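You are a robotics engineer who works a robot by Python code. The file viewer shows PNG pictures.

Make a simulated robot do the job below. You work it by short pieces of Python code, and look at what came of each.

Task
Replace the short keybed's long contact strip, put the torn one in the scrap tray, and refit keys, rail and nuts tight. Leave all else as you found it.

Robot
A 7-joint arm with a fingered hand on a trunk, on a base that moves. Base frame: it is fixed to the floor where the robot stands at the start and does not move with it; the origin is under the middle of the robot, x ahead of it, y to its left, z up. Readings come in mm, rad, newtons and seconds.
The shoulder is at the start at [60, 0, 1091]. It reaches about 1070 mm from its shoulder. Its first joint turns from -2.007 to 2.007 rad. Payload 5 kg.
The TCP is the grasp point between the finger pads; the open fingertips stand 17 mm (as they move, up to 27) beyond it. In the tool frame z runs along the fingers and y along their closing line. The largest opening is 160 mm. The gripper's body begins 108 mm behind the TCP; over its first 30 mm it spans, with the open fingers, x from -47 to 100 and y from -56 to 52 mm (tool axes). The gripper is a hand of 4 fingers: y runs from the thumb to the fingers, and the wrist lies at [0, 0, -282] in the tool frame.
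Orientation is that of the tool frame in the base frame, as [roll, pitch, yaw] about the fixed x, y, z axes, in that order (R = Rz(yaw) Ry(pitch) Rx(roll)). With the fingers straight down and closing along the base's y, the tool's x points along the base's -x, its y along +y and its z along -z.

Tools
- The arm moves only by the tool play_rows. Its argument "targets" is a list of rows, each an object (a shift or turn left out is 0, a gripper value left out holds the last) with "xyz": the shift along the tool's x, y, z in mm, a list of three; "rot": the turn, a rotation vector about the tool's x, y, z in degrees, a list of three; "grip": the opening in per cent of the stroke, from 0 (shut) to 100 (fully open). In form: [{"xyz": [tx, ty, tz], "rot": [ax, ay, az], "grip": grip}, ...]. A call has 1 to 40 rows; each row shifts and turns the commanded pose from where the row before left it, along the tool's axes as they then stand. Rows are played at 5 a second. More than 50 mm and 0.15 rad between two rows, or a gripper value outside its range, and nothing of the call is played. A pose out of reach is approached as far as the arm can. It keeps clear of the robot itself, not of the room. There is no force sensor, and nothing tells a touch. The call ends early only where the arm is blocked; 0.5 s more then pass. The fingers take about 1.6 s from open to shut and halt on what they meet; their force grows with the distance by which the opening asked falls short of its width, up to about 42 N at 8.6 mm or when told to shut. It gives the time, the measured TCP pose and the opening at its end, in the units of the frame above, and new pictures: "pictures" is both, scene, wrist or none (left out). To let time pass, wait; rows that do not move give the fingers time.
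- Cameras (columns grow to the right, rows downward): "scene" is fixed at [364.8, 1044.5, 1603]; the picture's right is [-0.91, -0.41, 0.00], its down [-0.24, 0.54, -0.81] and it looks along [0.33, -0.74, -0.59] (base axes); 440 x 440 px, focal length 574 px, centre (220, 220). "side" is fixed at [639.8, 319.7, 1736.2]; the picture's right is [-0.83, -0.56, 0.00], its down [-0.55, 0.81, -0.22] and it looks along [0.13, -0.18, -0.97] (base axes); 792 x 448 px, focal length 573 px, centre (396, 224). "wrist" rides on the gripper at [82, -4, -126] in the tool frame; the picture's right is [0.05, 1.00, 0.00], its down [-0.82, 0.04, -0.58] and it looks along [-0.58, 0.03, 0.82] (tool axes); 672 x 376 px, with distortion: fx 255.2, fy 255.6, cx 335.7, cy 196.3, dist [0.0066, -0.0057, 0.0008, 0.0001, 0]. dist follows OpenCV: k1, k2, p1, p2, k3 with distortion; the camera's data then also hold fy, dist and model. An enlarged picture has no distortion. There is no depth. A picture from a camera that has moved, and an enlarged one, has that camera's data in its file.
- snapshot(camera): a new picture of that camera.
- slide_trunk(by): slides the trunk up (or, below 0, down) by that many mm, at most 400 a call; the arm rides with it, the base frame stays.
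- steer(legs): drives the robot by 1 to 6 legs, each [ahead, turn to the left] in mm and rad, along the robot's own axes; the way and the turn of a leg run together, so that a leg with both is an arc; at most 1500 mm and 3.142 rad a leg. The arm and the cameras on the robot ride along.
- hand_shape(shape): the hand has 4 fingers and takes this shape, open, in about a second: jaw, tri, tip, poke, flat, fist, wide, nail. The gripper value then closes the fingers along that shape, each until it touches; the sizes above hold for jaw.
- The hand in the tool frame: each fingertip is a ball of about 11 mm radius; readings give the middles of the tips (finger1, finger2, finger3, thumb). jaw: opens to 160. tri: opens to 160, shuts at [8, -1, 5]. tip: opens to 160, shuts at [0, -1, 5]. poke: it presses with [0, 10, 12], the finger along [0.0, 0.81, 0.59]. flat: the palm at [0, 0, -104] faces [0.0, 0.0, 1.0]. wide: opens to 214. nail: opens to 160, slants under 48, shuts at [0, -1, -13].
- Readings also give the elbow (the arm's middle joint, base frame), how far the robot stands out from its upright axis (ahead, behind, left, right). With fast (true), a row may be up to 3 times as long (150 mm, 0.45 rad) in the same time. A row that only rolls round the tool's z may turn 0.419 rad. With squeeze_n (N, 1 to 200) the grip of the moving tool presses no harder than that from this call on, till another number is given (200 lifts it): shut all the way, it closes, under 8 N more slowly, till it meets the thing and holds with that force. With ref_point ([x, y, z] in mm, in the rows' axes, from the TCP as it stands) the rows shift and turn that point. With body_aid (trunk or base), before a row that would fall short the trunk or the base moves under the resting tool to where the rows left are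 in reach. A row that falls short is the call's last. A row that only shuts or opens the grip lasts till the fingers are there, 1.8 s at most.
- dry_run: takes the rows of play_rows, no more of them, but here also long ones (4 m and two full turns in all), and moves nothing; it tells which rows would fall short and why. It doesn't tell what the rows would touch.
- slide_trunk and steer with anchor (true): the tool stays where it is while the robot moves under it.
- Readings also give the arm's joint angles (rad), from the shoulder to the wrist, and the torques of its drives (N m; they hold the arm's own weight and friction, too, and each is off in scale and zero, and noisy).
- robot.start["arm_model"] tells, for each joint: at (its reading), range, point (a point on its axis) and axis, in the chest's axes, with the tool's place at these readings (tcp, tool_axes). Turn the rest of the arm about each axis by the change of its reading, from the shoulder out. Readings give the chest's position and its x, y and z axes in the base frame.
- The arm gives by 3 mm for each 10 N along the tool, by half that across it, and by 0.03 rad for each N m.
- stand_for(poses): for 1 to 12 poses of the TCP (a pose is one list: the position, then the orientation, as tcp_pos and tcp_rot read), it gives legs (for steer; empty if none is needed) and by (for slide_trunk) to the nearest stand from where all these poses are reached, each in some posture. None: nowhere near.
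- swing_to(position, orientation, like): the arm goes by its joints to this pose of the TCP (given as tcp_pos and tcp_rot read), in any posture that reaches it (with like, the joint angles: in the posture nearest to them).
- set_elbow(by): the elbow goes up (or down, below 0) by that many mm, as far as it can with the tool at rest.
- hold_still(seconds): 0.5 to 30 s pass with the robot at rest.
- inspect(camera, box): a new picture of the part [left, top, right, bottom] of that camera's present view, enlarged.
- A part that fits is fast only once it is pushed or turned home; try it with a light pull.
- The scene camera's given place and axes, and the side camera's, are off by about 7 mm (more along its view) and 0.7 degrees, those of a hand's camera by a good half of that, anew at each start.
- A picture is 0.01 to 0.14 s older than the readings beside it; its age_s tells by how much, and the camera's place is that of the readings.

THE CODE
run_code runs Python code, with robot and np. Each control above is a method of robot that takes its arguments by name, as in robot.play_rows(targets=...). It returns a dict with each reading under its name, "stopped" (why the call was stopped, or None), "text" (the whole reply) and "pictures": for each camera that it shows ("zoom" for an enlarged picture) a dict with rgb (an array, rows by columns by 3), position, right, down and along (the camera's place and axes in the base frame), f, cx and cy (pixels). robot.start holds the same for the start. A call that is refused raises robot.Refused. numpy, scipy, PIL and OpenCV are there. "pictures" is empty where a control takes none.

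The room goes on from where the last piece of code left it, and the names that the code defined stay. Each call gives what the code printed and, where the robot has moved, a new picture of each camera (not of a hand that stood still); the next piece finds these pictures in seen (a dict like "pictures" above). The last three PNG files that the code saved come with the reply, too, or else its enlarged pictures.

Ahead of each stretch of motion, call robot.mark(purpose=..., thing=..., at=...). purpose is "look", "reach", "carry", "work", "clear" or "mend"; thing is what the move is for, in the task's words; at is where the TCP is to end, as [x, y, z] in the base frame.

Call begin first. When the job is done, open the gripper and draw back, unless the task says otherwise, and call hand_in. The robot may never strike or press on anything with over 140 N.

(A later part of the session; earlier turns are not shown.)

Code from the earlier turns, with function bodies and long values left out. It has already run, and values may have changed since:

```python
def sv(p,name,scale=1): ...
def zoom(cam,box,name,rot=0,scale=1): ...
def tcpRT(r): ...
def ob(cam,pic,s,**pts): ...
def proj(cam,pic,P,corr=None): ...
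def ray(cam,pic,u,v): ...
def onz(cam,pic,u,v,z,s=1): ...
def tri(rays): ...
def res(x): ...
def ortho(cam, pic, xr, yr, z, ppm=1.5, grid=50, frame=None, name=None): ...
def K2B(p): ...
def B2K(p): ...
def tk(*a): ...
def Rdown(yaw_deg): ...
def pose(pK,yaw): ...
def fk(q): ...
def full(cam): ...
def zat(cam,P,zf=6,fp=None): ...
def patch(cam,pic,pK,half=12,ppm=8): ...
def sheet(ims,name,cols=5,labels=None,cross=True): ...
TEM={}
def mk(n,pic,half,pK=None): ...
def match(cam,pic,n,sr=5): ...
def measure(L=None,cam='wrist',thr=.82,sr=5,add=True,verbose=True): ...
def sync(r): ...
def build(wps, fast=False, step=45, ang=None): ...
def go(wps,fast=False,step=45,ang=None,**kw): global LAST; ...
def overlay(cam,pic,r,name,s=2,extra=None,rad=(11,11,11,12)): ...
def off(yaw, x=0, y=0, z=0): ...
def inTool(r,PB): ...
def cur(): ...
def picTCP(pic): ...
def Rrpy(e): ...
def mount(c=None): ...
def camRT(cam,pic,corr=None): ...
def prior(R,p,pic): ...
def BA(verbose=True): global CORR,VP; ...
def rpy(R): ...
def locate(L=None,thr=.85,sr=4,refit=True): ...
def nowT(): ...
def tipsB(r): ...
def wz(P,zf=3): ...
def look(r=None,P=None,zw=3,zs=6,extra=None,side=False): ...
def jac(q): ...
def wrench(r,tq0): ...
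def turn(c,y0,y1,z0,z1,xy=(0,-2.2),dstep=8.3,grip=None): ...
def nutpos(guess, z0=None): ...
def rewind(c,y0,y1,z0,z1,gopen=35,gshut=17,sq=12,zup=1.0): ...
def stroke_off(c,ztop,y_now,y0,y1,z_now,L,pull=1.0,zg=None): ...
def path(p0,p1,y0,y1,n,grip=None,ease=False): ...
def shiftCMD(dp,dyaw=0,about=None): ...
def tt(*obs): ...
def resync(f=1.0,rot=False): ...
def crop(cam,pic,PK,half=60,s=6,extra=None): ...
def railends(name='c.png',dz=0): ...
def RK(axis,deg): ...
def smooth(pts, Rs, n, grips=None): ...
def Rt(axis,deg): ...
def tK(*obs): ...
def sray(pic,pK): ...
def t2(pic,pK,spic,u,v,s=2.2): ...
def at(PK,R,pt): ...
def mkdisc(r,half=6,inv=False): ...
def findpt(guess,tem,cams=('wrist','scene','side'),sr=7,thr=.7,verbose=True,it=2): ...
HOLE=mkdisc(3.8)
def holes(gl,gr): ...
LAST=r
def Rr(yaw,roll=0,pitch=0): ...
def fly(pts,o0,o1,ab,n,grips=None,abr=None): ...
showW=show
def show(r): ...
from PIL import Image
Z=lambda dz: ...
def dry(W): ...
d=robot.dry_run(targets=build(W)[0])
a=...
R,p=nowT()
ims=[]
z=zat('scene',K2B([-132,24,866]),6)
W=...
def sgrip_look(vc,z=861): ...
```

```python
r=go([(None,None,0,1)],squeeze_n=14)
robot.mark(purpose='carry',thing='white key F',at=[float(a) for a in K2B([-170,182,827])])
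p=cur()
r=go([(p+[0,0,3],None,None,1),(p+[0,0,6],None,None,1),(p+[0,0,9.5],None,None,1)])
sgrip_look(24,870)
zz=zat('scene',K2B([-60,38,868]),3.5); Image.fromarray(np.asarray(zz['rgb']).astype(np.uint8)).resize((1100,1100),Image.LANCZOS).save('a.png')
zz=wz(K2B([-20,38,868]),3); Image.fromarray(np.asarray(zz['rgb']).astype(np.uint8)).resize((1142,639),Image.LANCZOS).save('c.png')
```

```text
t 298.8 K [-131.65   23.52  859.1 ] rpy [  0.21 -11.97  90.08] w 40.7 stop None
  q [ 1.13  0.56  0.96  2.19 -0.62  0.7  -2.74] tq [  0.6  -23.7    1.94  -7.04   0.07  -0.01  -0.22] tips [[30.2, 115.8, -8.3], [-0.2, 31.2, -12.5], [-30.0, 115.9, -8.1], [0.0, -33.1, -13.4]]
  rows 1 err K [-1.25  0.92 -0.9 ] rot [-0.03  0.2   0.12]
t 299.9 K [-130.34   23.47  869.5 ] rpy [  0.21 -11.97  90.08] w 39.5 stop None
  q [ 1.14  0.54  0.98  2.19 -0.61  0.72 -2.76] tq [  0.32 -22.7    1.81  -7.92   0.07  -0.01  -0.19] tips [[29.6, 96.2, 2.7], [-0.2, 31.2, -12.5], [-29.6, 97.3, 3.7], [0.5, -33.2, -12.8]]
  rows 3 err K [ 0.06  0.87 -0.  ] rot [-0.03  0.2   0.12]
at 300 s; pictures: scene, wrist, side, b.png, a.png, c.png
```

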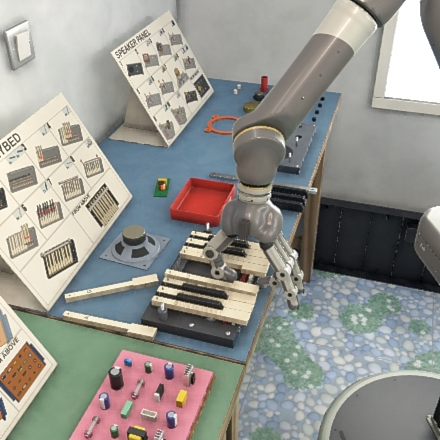

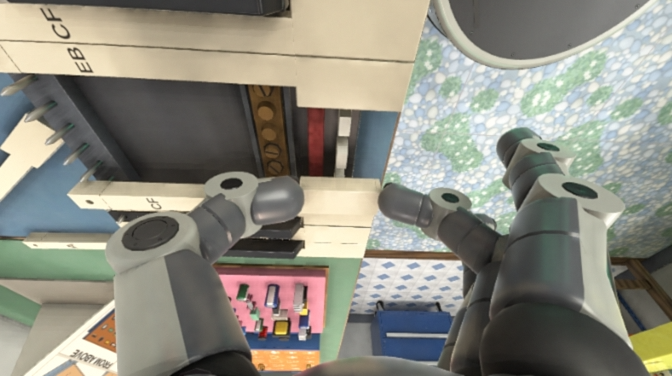

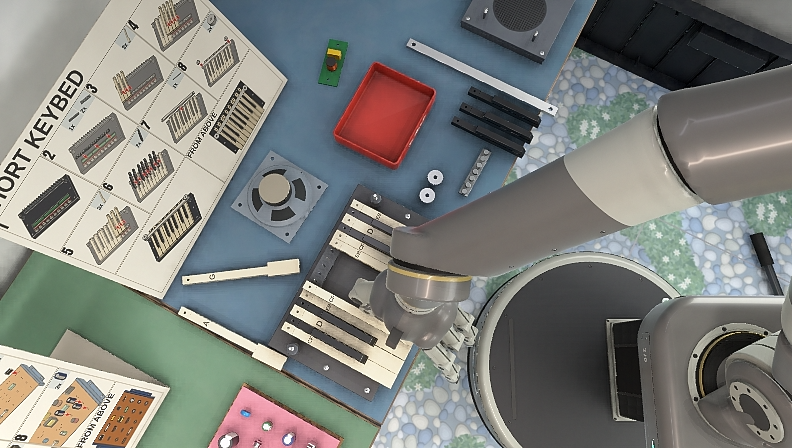

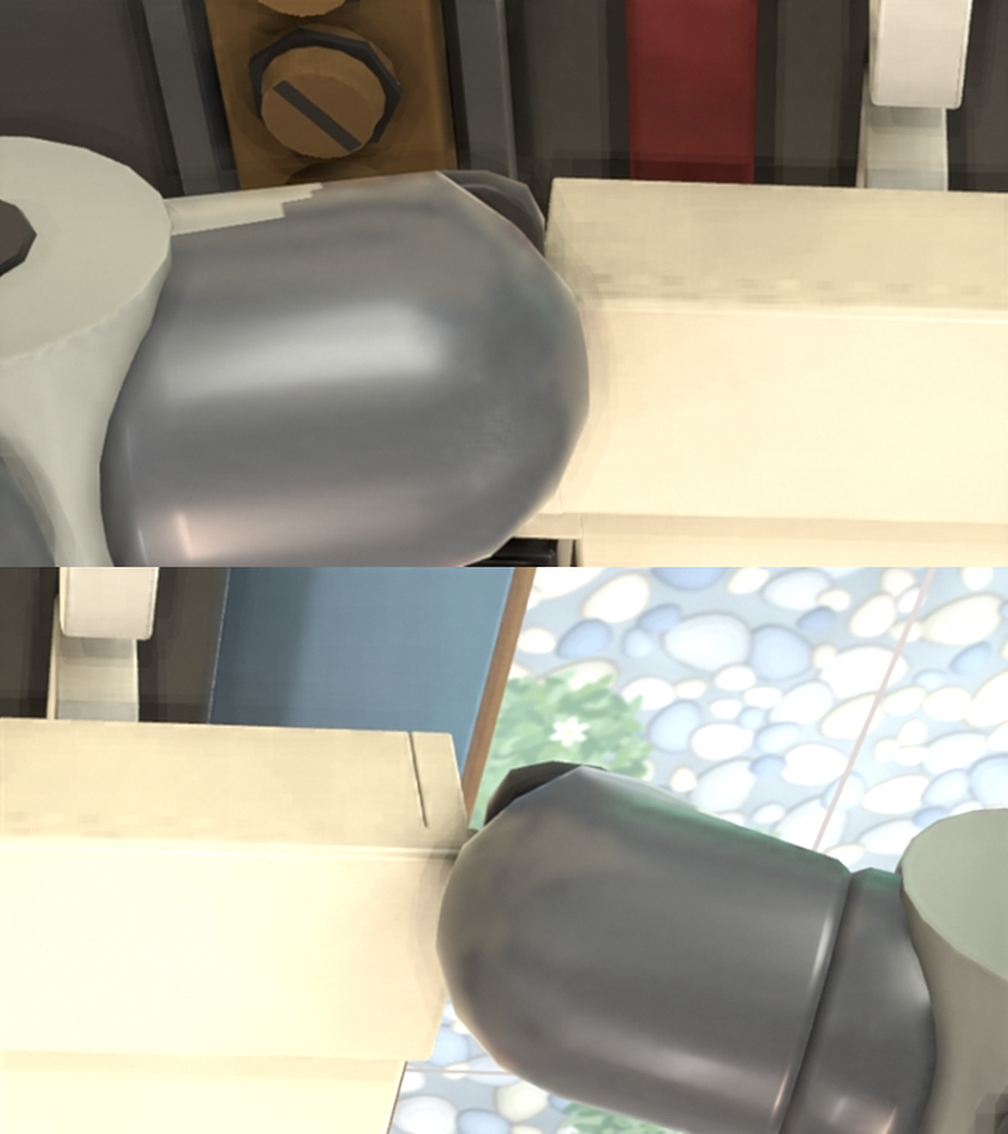

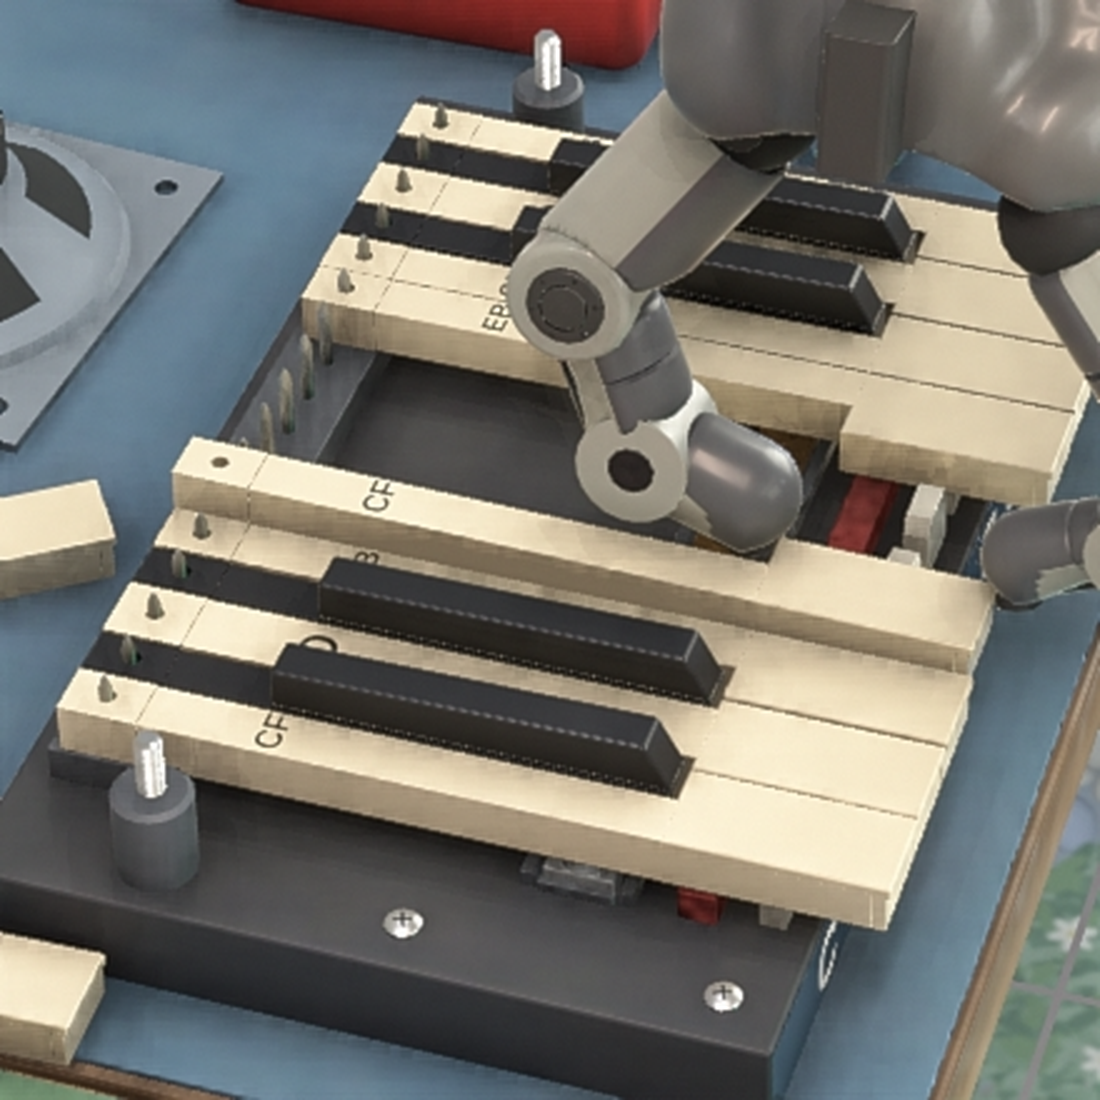

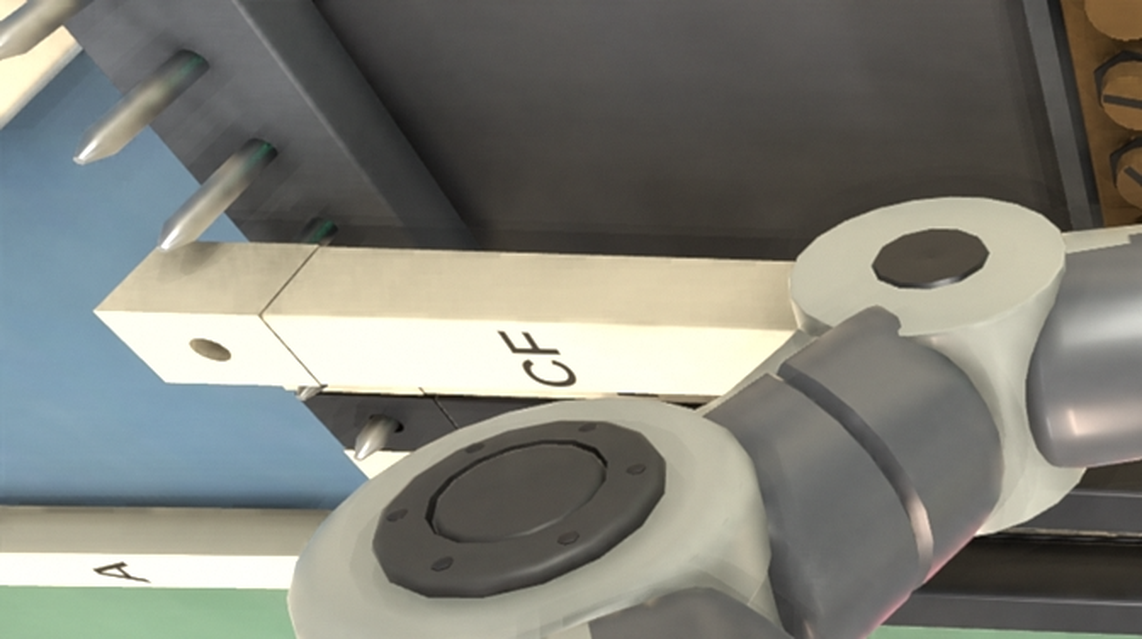

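```python
pF0=np.array([-130.4,22.6,860.0])
W0=wz(K2B([-20,38,868+0]),3)
p=cur()
r=go([(p+[0,0,4],None,None,1),(p+[0,0,9],None,None,1),(p+[0,0,16],None,None,1)])
sgrip_look(24,886)
zz=zat('scene',K2B([-60,38,878]),3.5); Image.fromarray(np.asarray(zz['rgb']).astype(np.uint8)).resize((1100,1100),Image.LANCZOS).save('a.png')
zz=wz(K2B([-20,38,884]),3); Image.fromarray(np.asarray(zz['rgb']).astype(np.uint8)).resize((1142,639),Image.LANCZOS).save('c.png')
```

```text
t 301.1 K [-130.8    23.93  885.5 ] rpy [  0.21 -11.97  90.08] w 39.5 stop None
  q [ 1.18  0.52  1.02  2.18 -0.58  0.76 -2.79] tq [ -0.04 -21.33   1.28  -8.53   0.06   0.1   -0.24] tips [[29.7, 94.6, 4.1], [-0.2, 31.2, -12.5], [-30.1, 95.0, 4.1], [0.5, -33.2, -12.8]]
  rows 3 err K [-0.4   1.33 -0.  ] rot [-0.03  0.2   0.12]
at 301 s; pictures: scene, wrist, side, b.png, a.png, c.png
```

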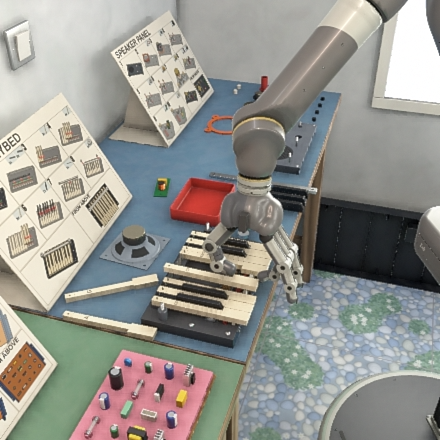

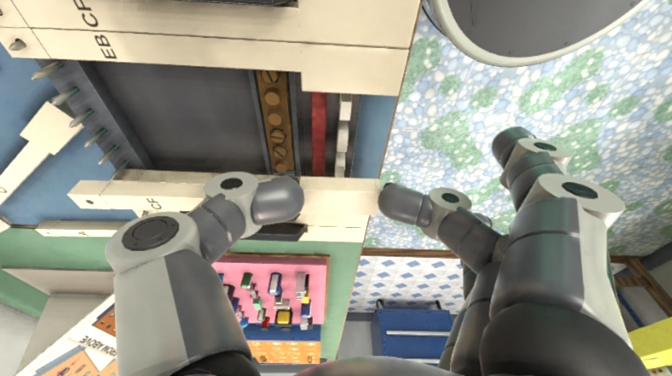

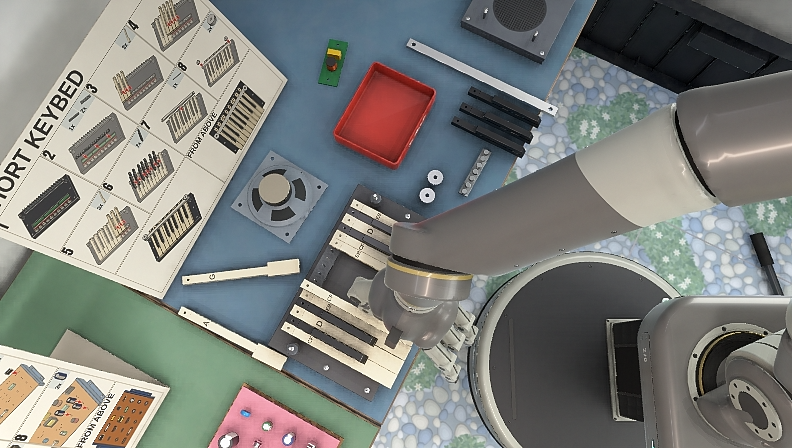

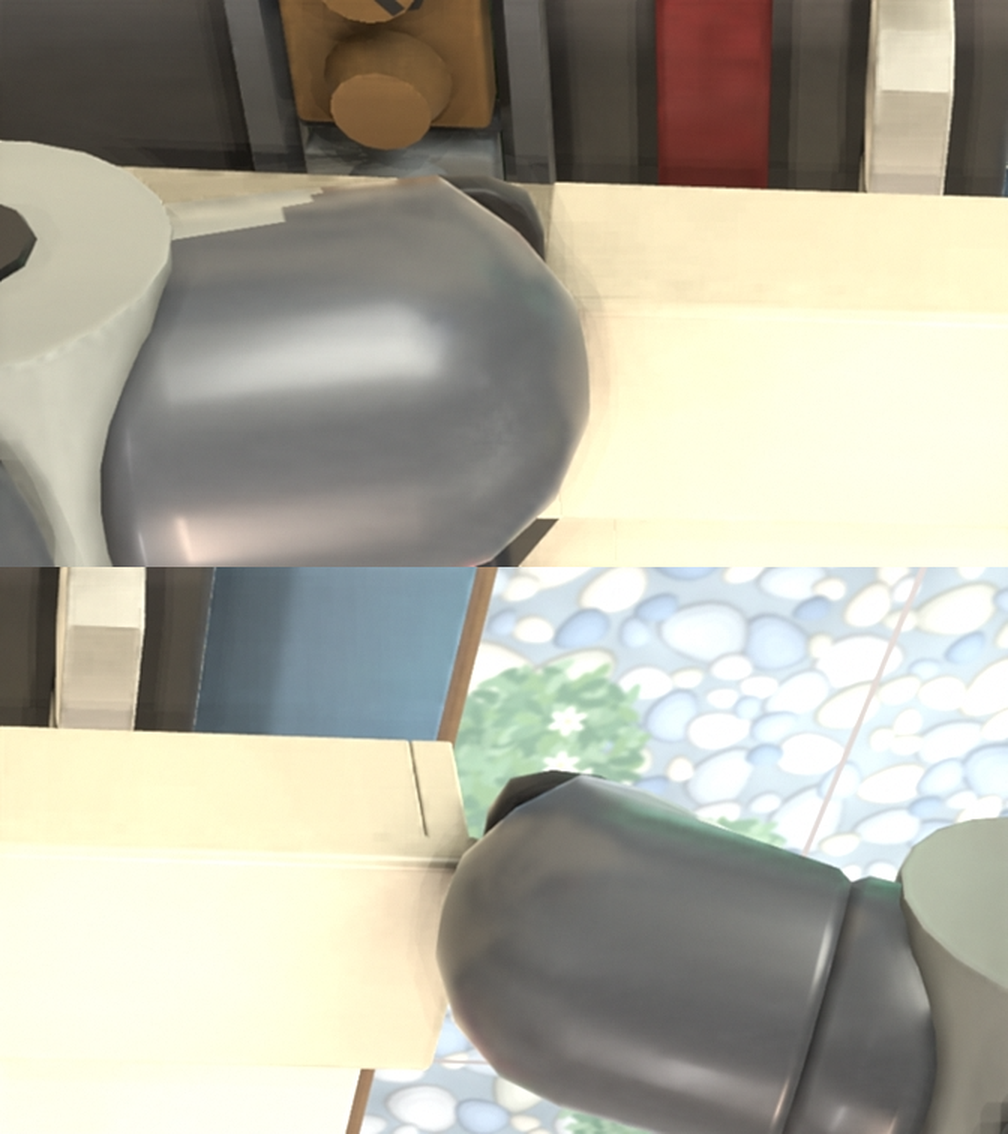

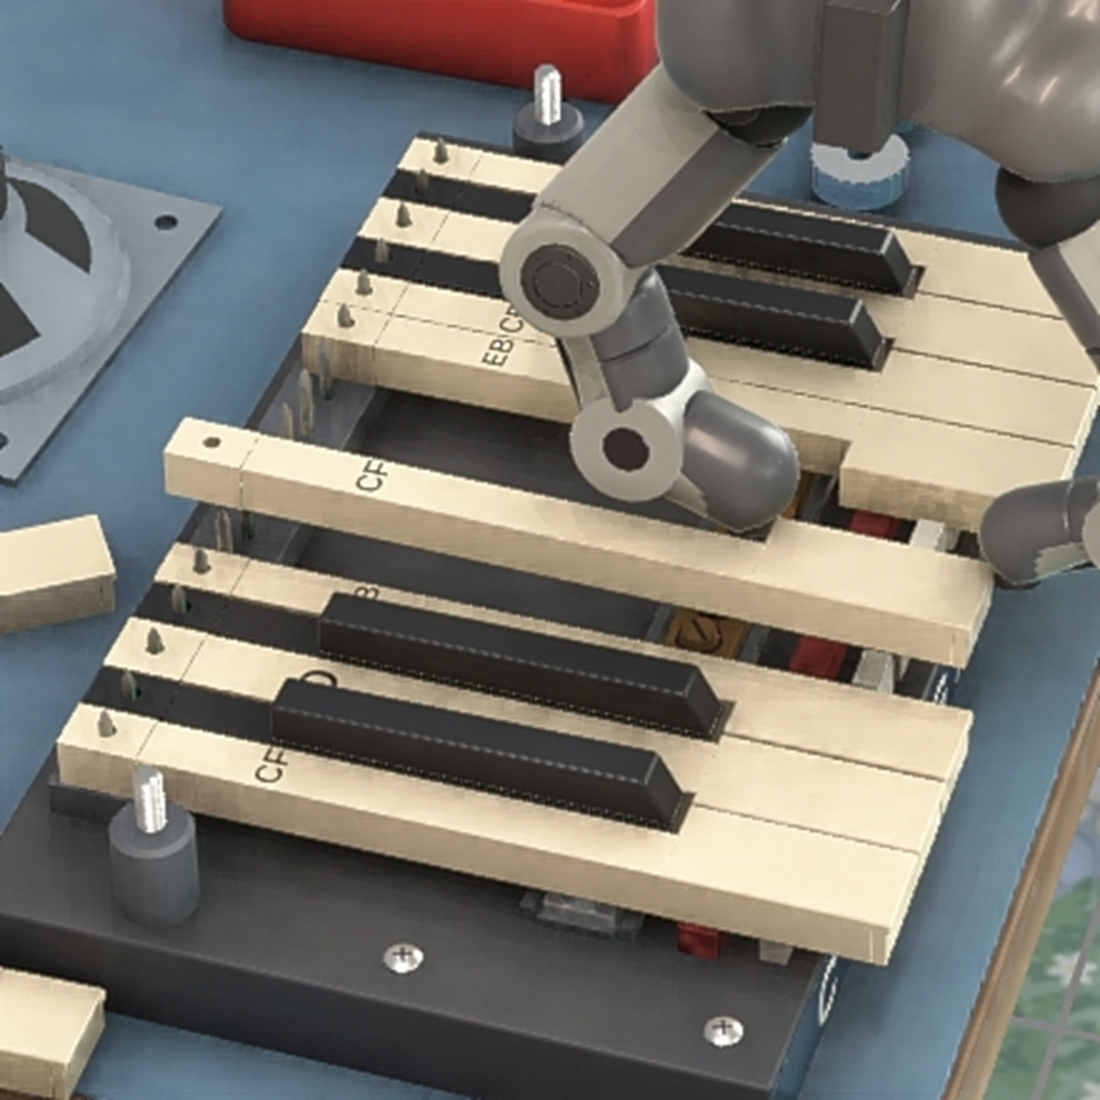

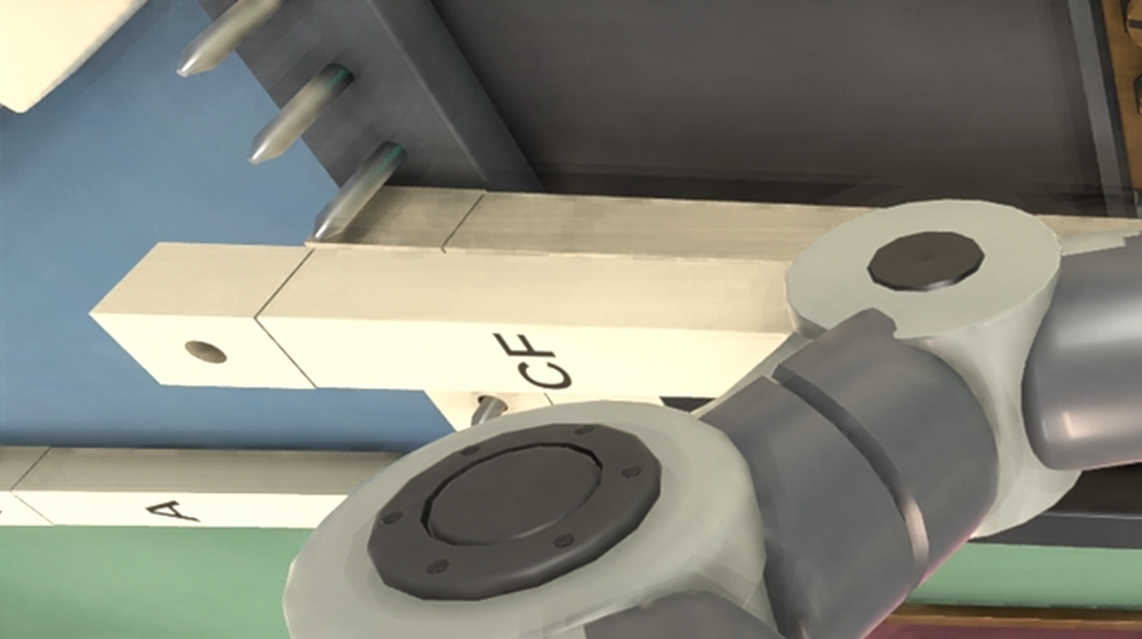

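```python
W=fly([cur(),(-133,30,897),(-163,181.6,897),(-165,181.6,830.0)],(90,0,-12),(90,0,-12),(0,1),14)
d=robot.dry_run(targets=build(W)[0]); print(d['text'][:200])
showW(W)
if 'every row' in d['text']:
    r=go(W)
    a,b,c=look(P=[-100,190,828],zw=1.3,zs=3,side=3)
```

```text
every row is in reach
fingertips at the last pose, as now bent (base frame): [[513.0, 394.0, 819.0], [574.0, 427.0, 841.0], [506.0, 452.0, 832.0], [637.0, 434.0, 842.0]]
[-131.7   27.   889.6] 6.2 0.0 None
[-133.9   35.5  894.6] 10.1 0.0 None
[-136.8   49.3  896.8] 14.3 0.0 None
[-140.4   67.2  897. ] 18.3 0.0 None
[-144.4   87.5  897. ] 20.7 0.0 None
[-148.7  109.3  897. ] 22.2 0.0 None
[-153.2  131.8  897. ] 23.0 0.0 None
[-157.6  154.4  897. ] 23.0 0.0 None
[-161.5  173.7  894.5] 19.9 0.0 None
[-163.4  181.   881.2] 15.2 0.0 None
[-164.   181.6  863.4] 17.8 0.0 None
[-164.5  181.6  848.2] 15.3 0.0 None
[-164.8  181.6  836.8] 11.4 0.0 None
[-165.   181.6  830. ] 6.8 0.0 None
t 304.3 K [-166.38  182.38  826.4 ] rpy [ -0.09 -12.32  89.96] w 39.6 stop None
  q [ 0.62  0.63  0.81  2.13 -0.7   0.58 -2.27] tq [  0.11 -28.2    1.57  -7.3   -0.05  -0.25  -0.19] tips [[29.7, 94.6, 4.1], [0.5, 33.0, -10.8], [-29.7, 93.9, 5.6], [0.5, -33.2, -12.8]]
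  rows 14 err K [-1.38  0.78 -3.6 ] rot [ 0.32 -0.09 -0.06]
at 304 s; pictures: scene, wrist, side, a.png, b.png, c.png
```

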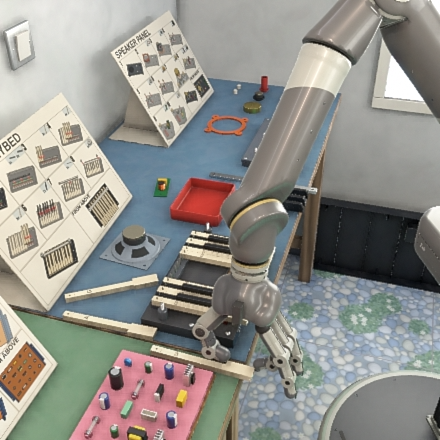

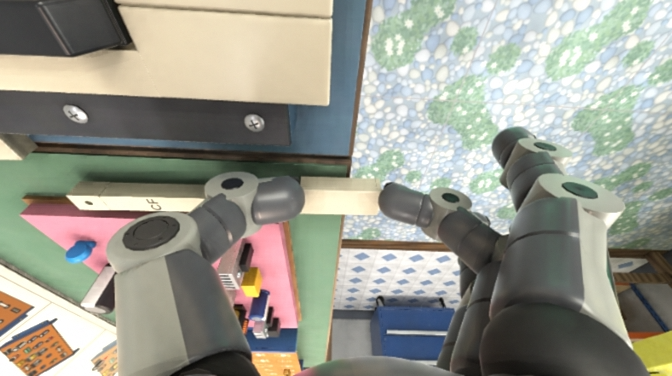

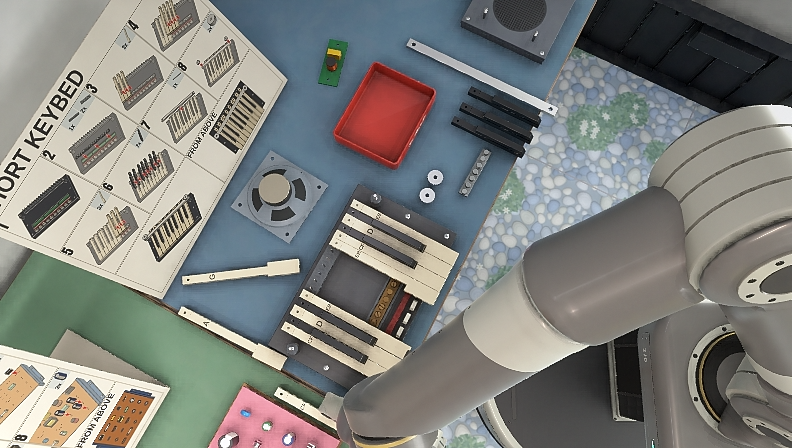

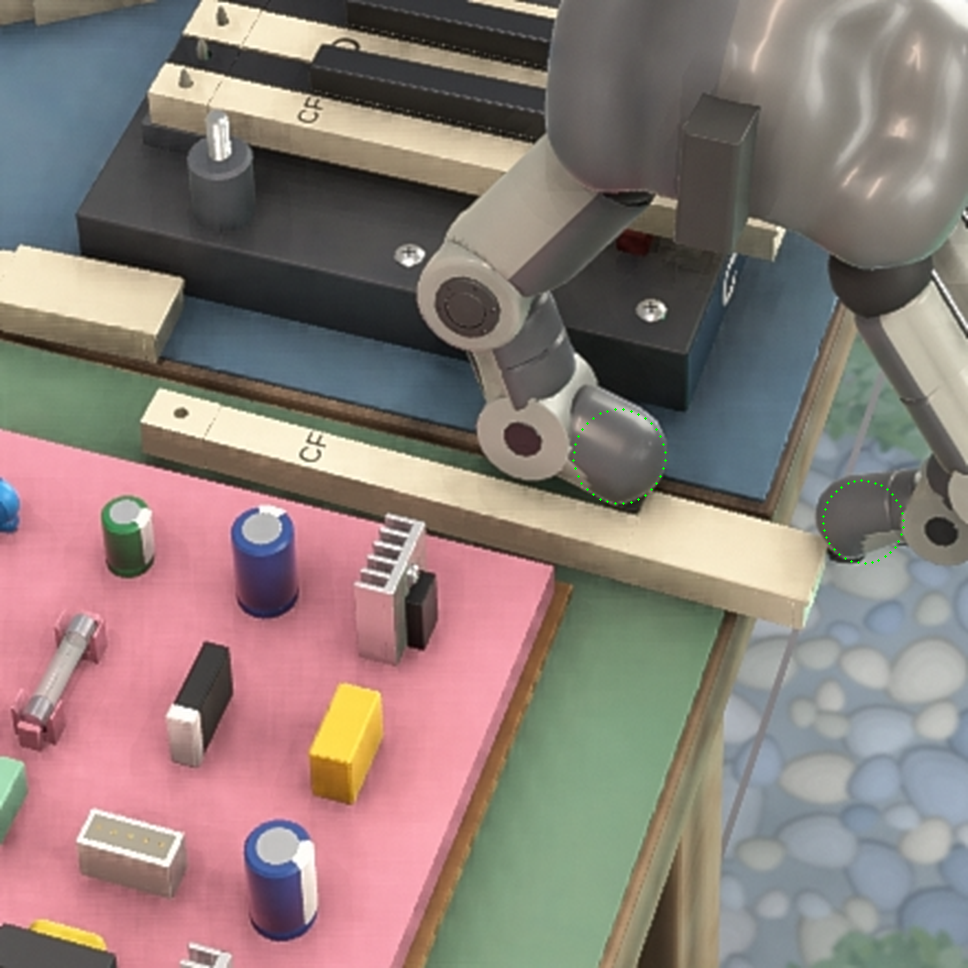

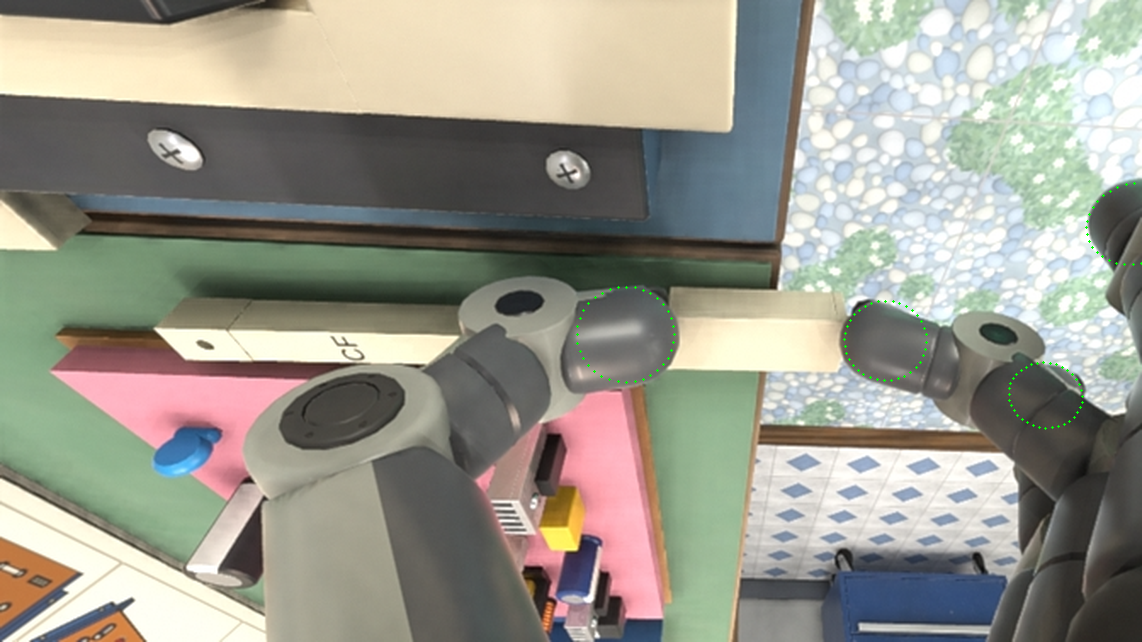

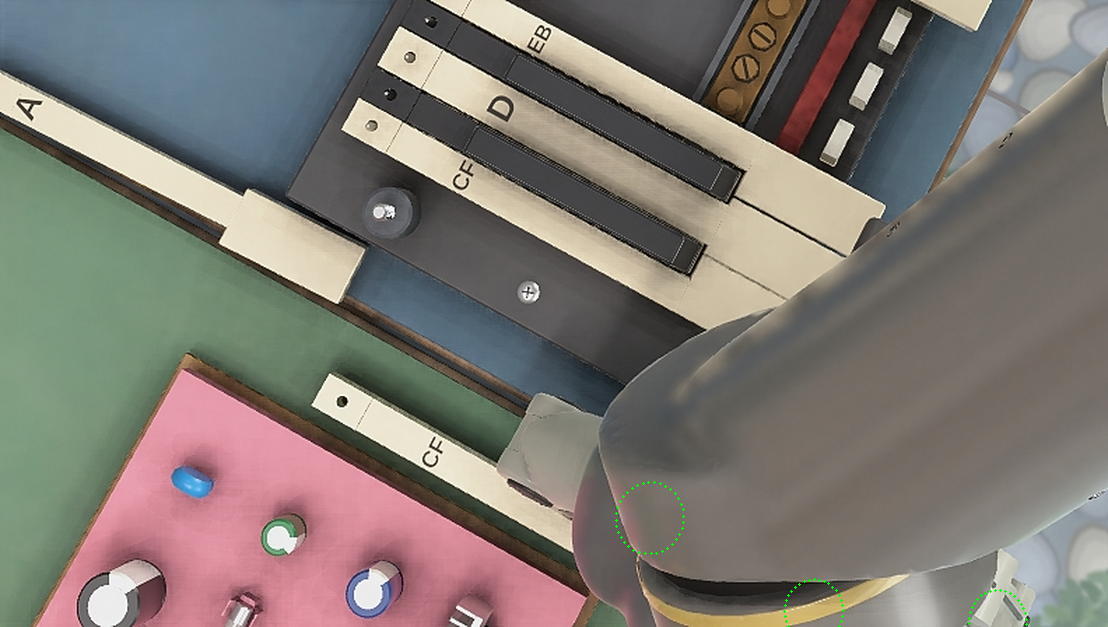

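```python
locate(refit=False)
print(LAST['text'])
R,p=nowT()
hF=findpt(B2K(p)+[150,14.6,5.5],HOLE)
zz=wz(K2B([-150,182,824]),4); Image.fromarray(np.asarray(zz['rgb']).astype(np.uint8)).resize((1142,639),Image.LANCZOS).save('b.png')
zz=zat('scene',K2B([-160,200,824]),6); Image.fromarray(np.asarray(zz['rgb']).astype(np.uint8)).resize((1000,1000),Image.LANCZOS).save('a.png')
```

```text
located by ['kFL', 'g1'] K [-165.68  182.83  828.58] rpy [ -0.02 -12.31  90.04] minus cmd [-0.68  1.23 -1.42]
time: 304.3
tcp_pos: [603.0, 432.5, 826.4]
tcp_rot: [-3.14, 0.215, -1.458]
width: 39.6
shape: nail
fingertips: [[29.7, 94.6, 4.1], [0.5, 33.0, -10.8], [-29.7, 93.9, 5.6], [0.5, -33.2, -12.8]]
joint angles: [0.623, 0.627, 0.81, 2.128, -0.702, 0.576, -2.267]
joint torques: [0.11, -28.2, 1.57, -7.3, -0.05, -0.25, -0.19]
elbow: [508.0, 117.6, 1386.3]
joints allow a turn about the tool's z of: [6.283, -1.047]
trunk travel left (down, up): [-700.0, 290.0]
robot x, y, heading: [207.2, 63.1, 0.595]
stands out: [619.0, 302.0, 345.0, 345.0]
chest position: [208.0, 62.6, 1091.8]
chest axes: [[0.8284, 0.5601, 0.0001], [-0.5601, 0.8284, 0.0], [-0.0001, 0.0, 1.0]]
['wrist 0.51', 'scene 0.49', 'side 0.49'] [-15.68 197.43 834.08] False
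at 304 s; pictures: b.png, a.png
```

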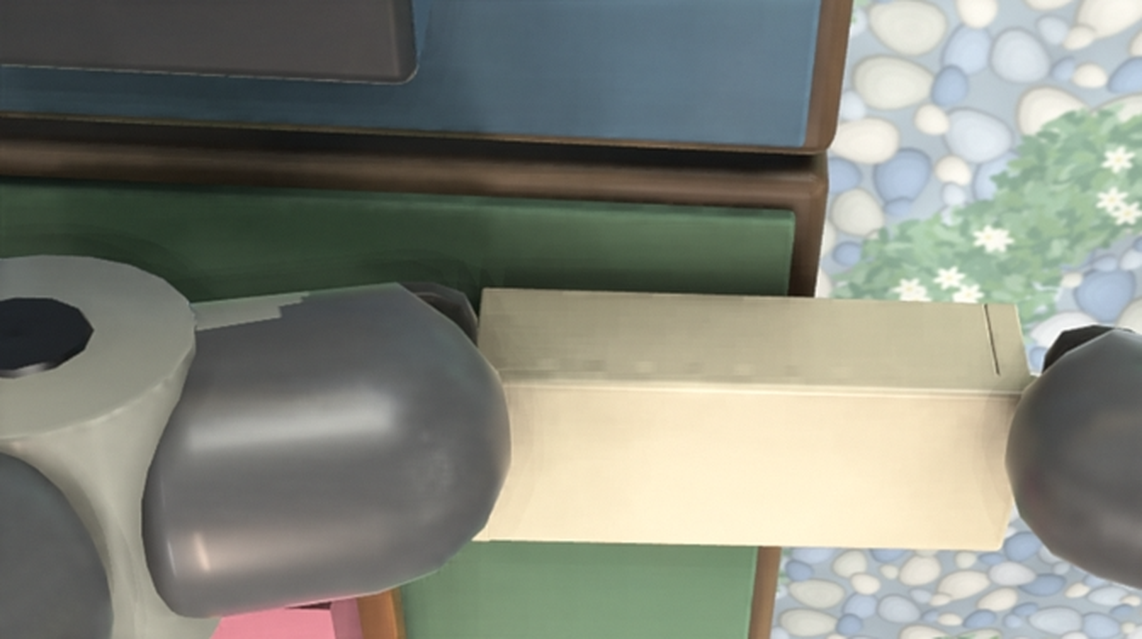

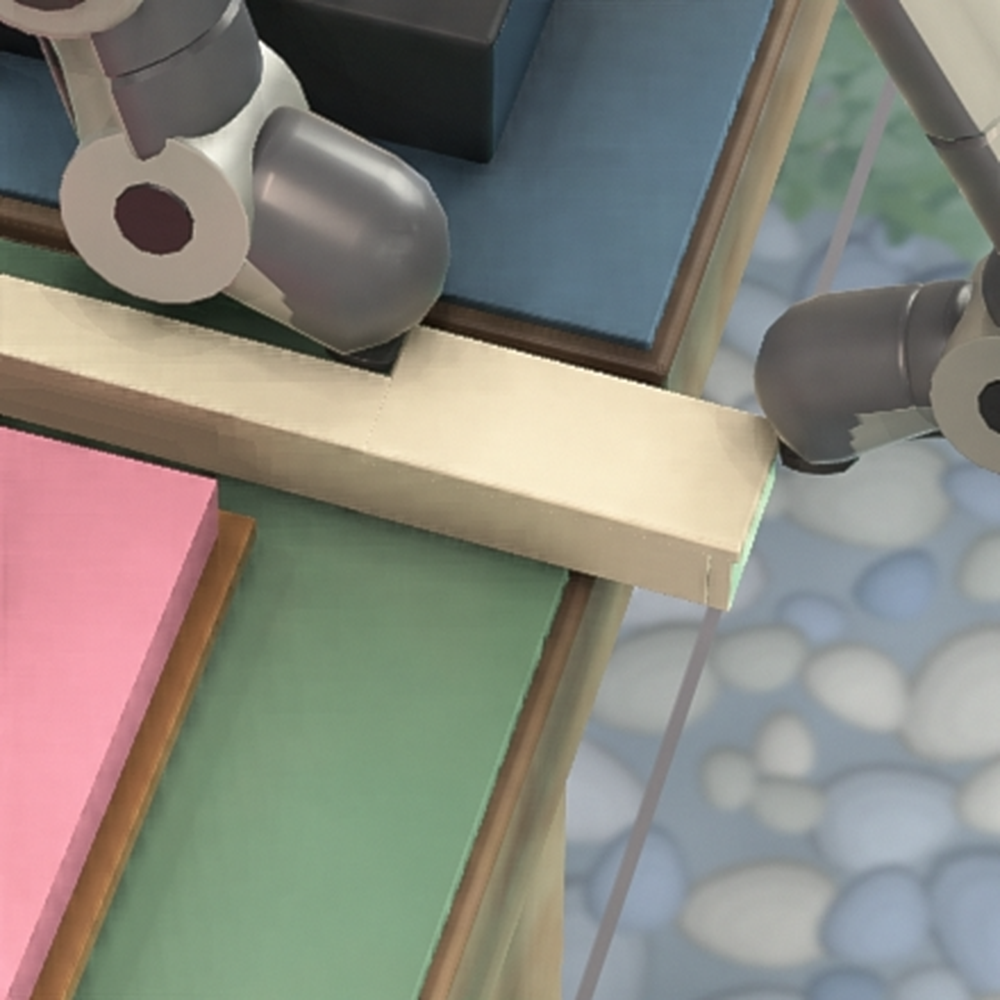

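```python
p=cur()
r=go([(p+[0,0,-1.8],None,None,1),(None,None,48,1)])
pF=cur().copy(); print('F parked cmd',pF)
robot.mark(purpose='reach',thing='white key B',at=[float(a) for a in K2B([-130.8,-25.5,859.7])])
W=fly([cur(),(-165,181.6,890),(-131,-24.6,890),(-130.6,-24.8,860.3)],(90,0,-12),(90,0,12),(0.2,0.85),16)
d=robot.dry_run(targets=build(W)[0]); print(d['text'][:200])
if 'every row' in d['text']:
    r=go(W)
    locate(refit=False)
    sgrip_look(-25)
```

```text
t 305.7 K [-165.42  181.97  827.5 ] rpy [ -0.09 -12.32  89.96] w 48.6 stop None
  q [ 0.62  0.63  0.81  2.13 -0.7   0.57 -2.26] tq [  0.39 -27.74   1.79  -7.31   0.07  -0.06  -0.22] tips [[30.0, 121.2, -12.0], [-0.2, 35.1, -12.8], [-29.5, 121.6, -12.0], [0.4, -37.0, -13.7]]
  rows 2 err K [-0.42  0.37 -0.7 ] rot [ 0.32 -0.09 -0.06]
F parked cmd [-165.   181.6  828.2]
every row is in reach
fingertips at the last pose, as now bent (base frame): [[545.0, 191.0, 878.0], [627.0, 230.0, 871.0], [538.0, 250.0, 865.0], [698.0, 239.0, 873.0]]
t 309.3 K [-130.29  -23.74  858.1 ] rpy [ 0.03 11.86 90.25] w 48.6 stop None
  q [ 0.74  0.48  0.68  2.14 -0.95  0.97 -2.49] tq [  0.53 -27.38   0.25  -7.82  -0.14   0.38  -0.21] tips [[30.0, 124.6, -15.1], [-0.2, 35.1, -12.8], [-29.6, 122.1, -11.4], [0.4, -37.0, -13.7]]
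  rows 16 err K [ 0.31  1.06 -2.2 ] rot [0.14 0.03 0.24]
located by ['kFL', 'tB', 'tC2', 'tD2', 'g1', 'g2', 'g9'] K [-130.66  -23.09  858.95] rpy [ 0.03 11.84 90.27] minus cmd [-0.06  1.71 -1.35]
at 309 s; pictures: scene, wrist, side, b.png, a.png
```

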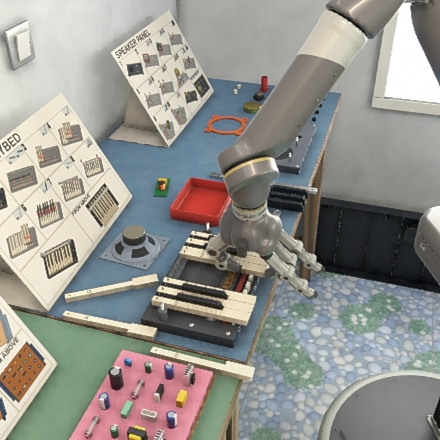

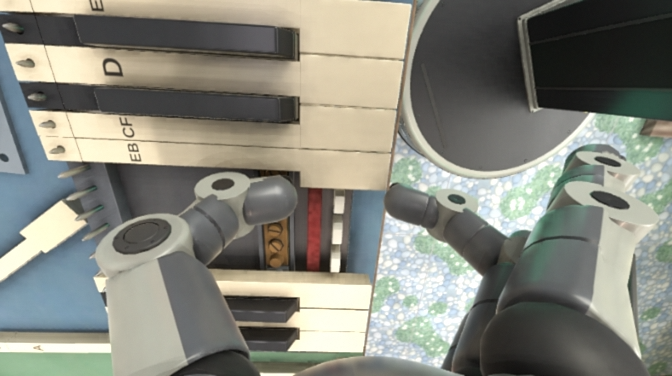

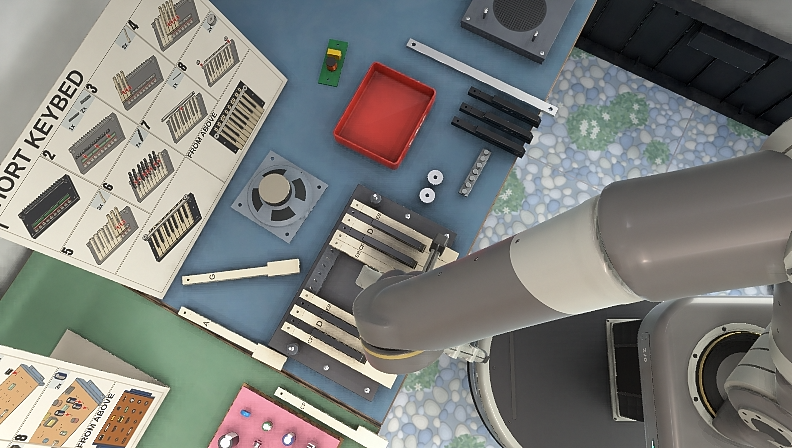

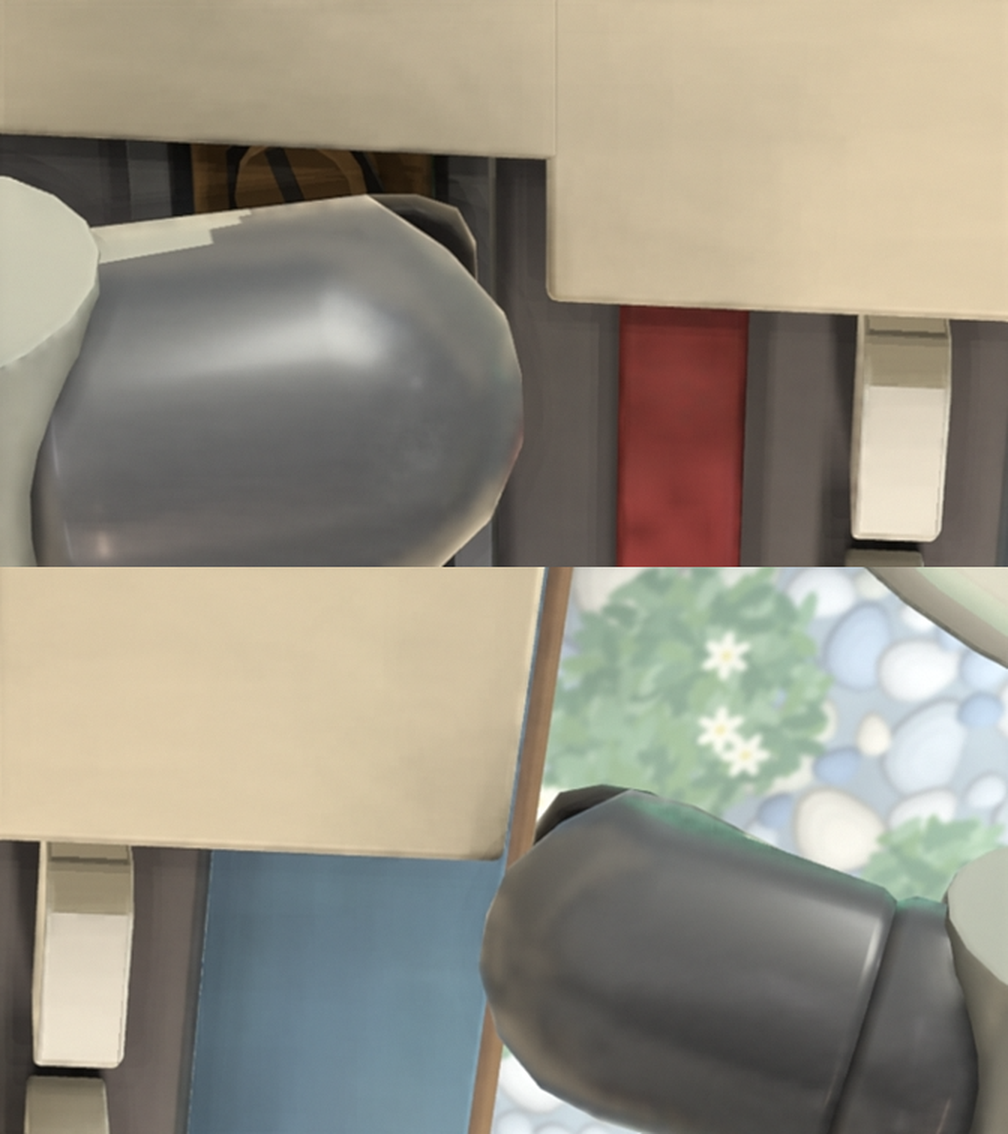

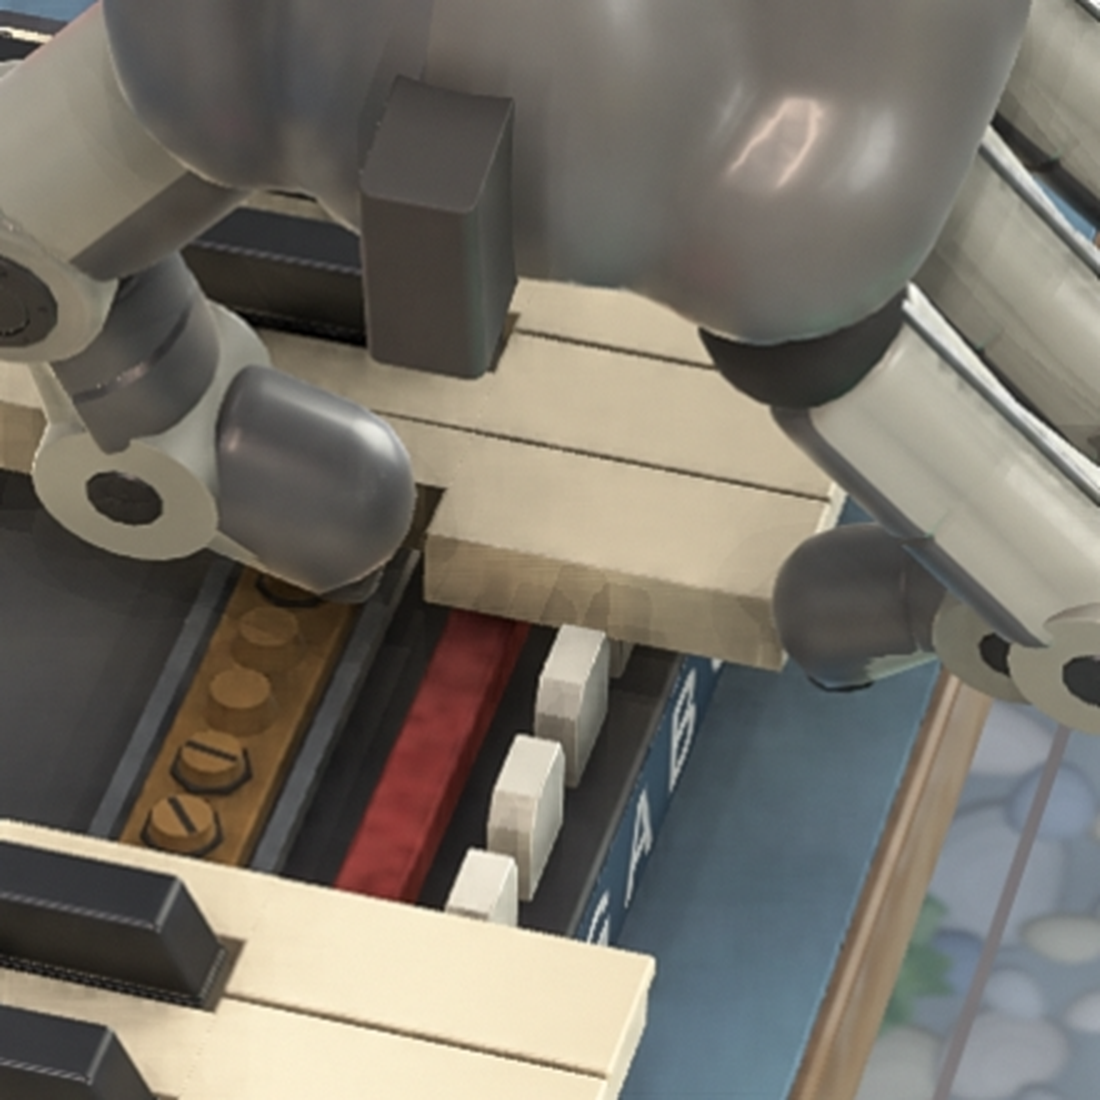

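```python
p=cur()
r=go([(p+[0,-2.6,0.5],None,None,1),(None,None,None,1),(None,None,0,1)],squeeze_n=14)
pB0=cur().copy()
robot.mark(purpose='carry',thing='white key B',at=[float(a) for a in K2B([-165,169.6,827])])
p=cur()
r=go([(p+[0,0,3],None,None,1),(p+[0,0,6],None,None,1),(p+[0,0,9.5],None,None,1)])
locate(refit=False)
sgrip_look(-25,870)
zz=zat('scene',K2B([-60,-38,868]),3.5); Image.fromarray(np.asarray(zz['rgb']).astype(np.uint8)).resize((1100,1100),Image.LANCZOS).save('a.png')
zz=wz(K2B([-20,-38,868]),3); Image.fromarray(np.asarray(zz['rgb']).astype(np.uint8)).resize((1142,639),Image.LANCZOS).save('c.png')
```

```text
t 310.8 K [-129.41  -27.46  860.9 ] rpy [-0.09 11.8  90.25] w 40.3 stop None
  q [ 0.74  0.48  0.68  2.14 -0.94  0.96 -2.5 ] tq [  0.73 -26.11   0.49  -7.57  -0.08   0.6   -0.28] tips [[29.6, 119.0, -9.8], [0.3, 31.9, -12.3], [-30.5, 114.5, -5.9], [-0.2, -33.0, -13.1]]
  rows 3 err K [ 1.19 -0.06  0.1 ] rot [ 0.2  -0.09  0.27]
t 311.9 K [-132.08  -27.05  870.9 ] rpy [ 0.03 11.86 90.25] w 39.7 stop None
  q [ 0.76  0.46  0.7   2.14 -0.92  0.98 -2.53] tq [ -0.09 -25.39   0.22  -8.34  -0.31   0.5   -0.26] tips [[29.7, 97.7, 2.9], [0.3, 31.9, -12.3], [-29.3, 108.8, -1.5], [-0.2, -33.0, -13.1]]
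  rows 3 err K [-1.48  0.35  0.6 ] rot [0.14 0.03 0.24]
located by ['kFL', 'kFR', 'tC2', 'tD2', 'tE2', 'g1', 'g2', 'g9'] K [-130.94  -26.72  869.92] rpy [ 0.1  11.86 90.2 ] minus cmd [-0.34  0.68 -0.38]
at 312 s; pictures: scene, wrist, side, b.png, a.png, c.png
```

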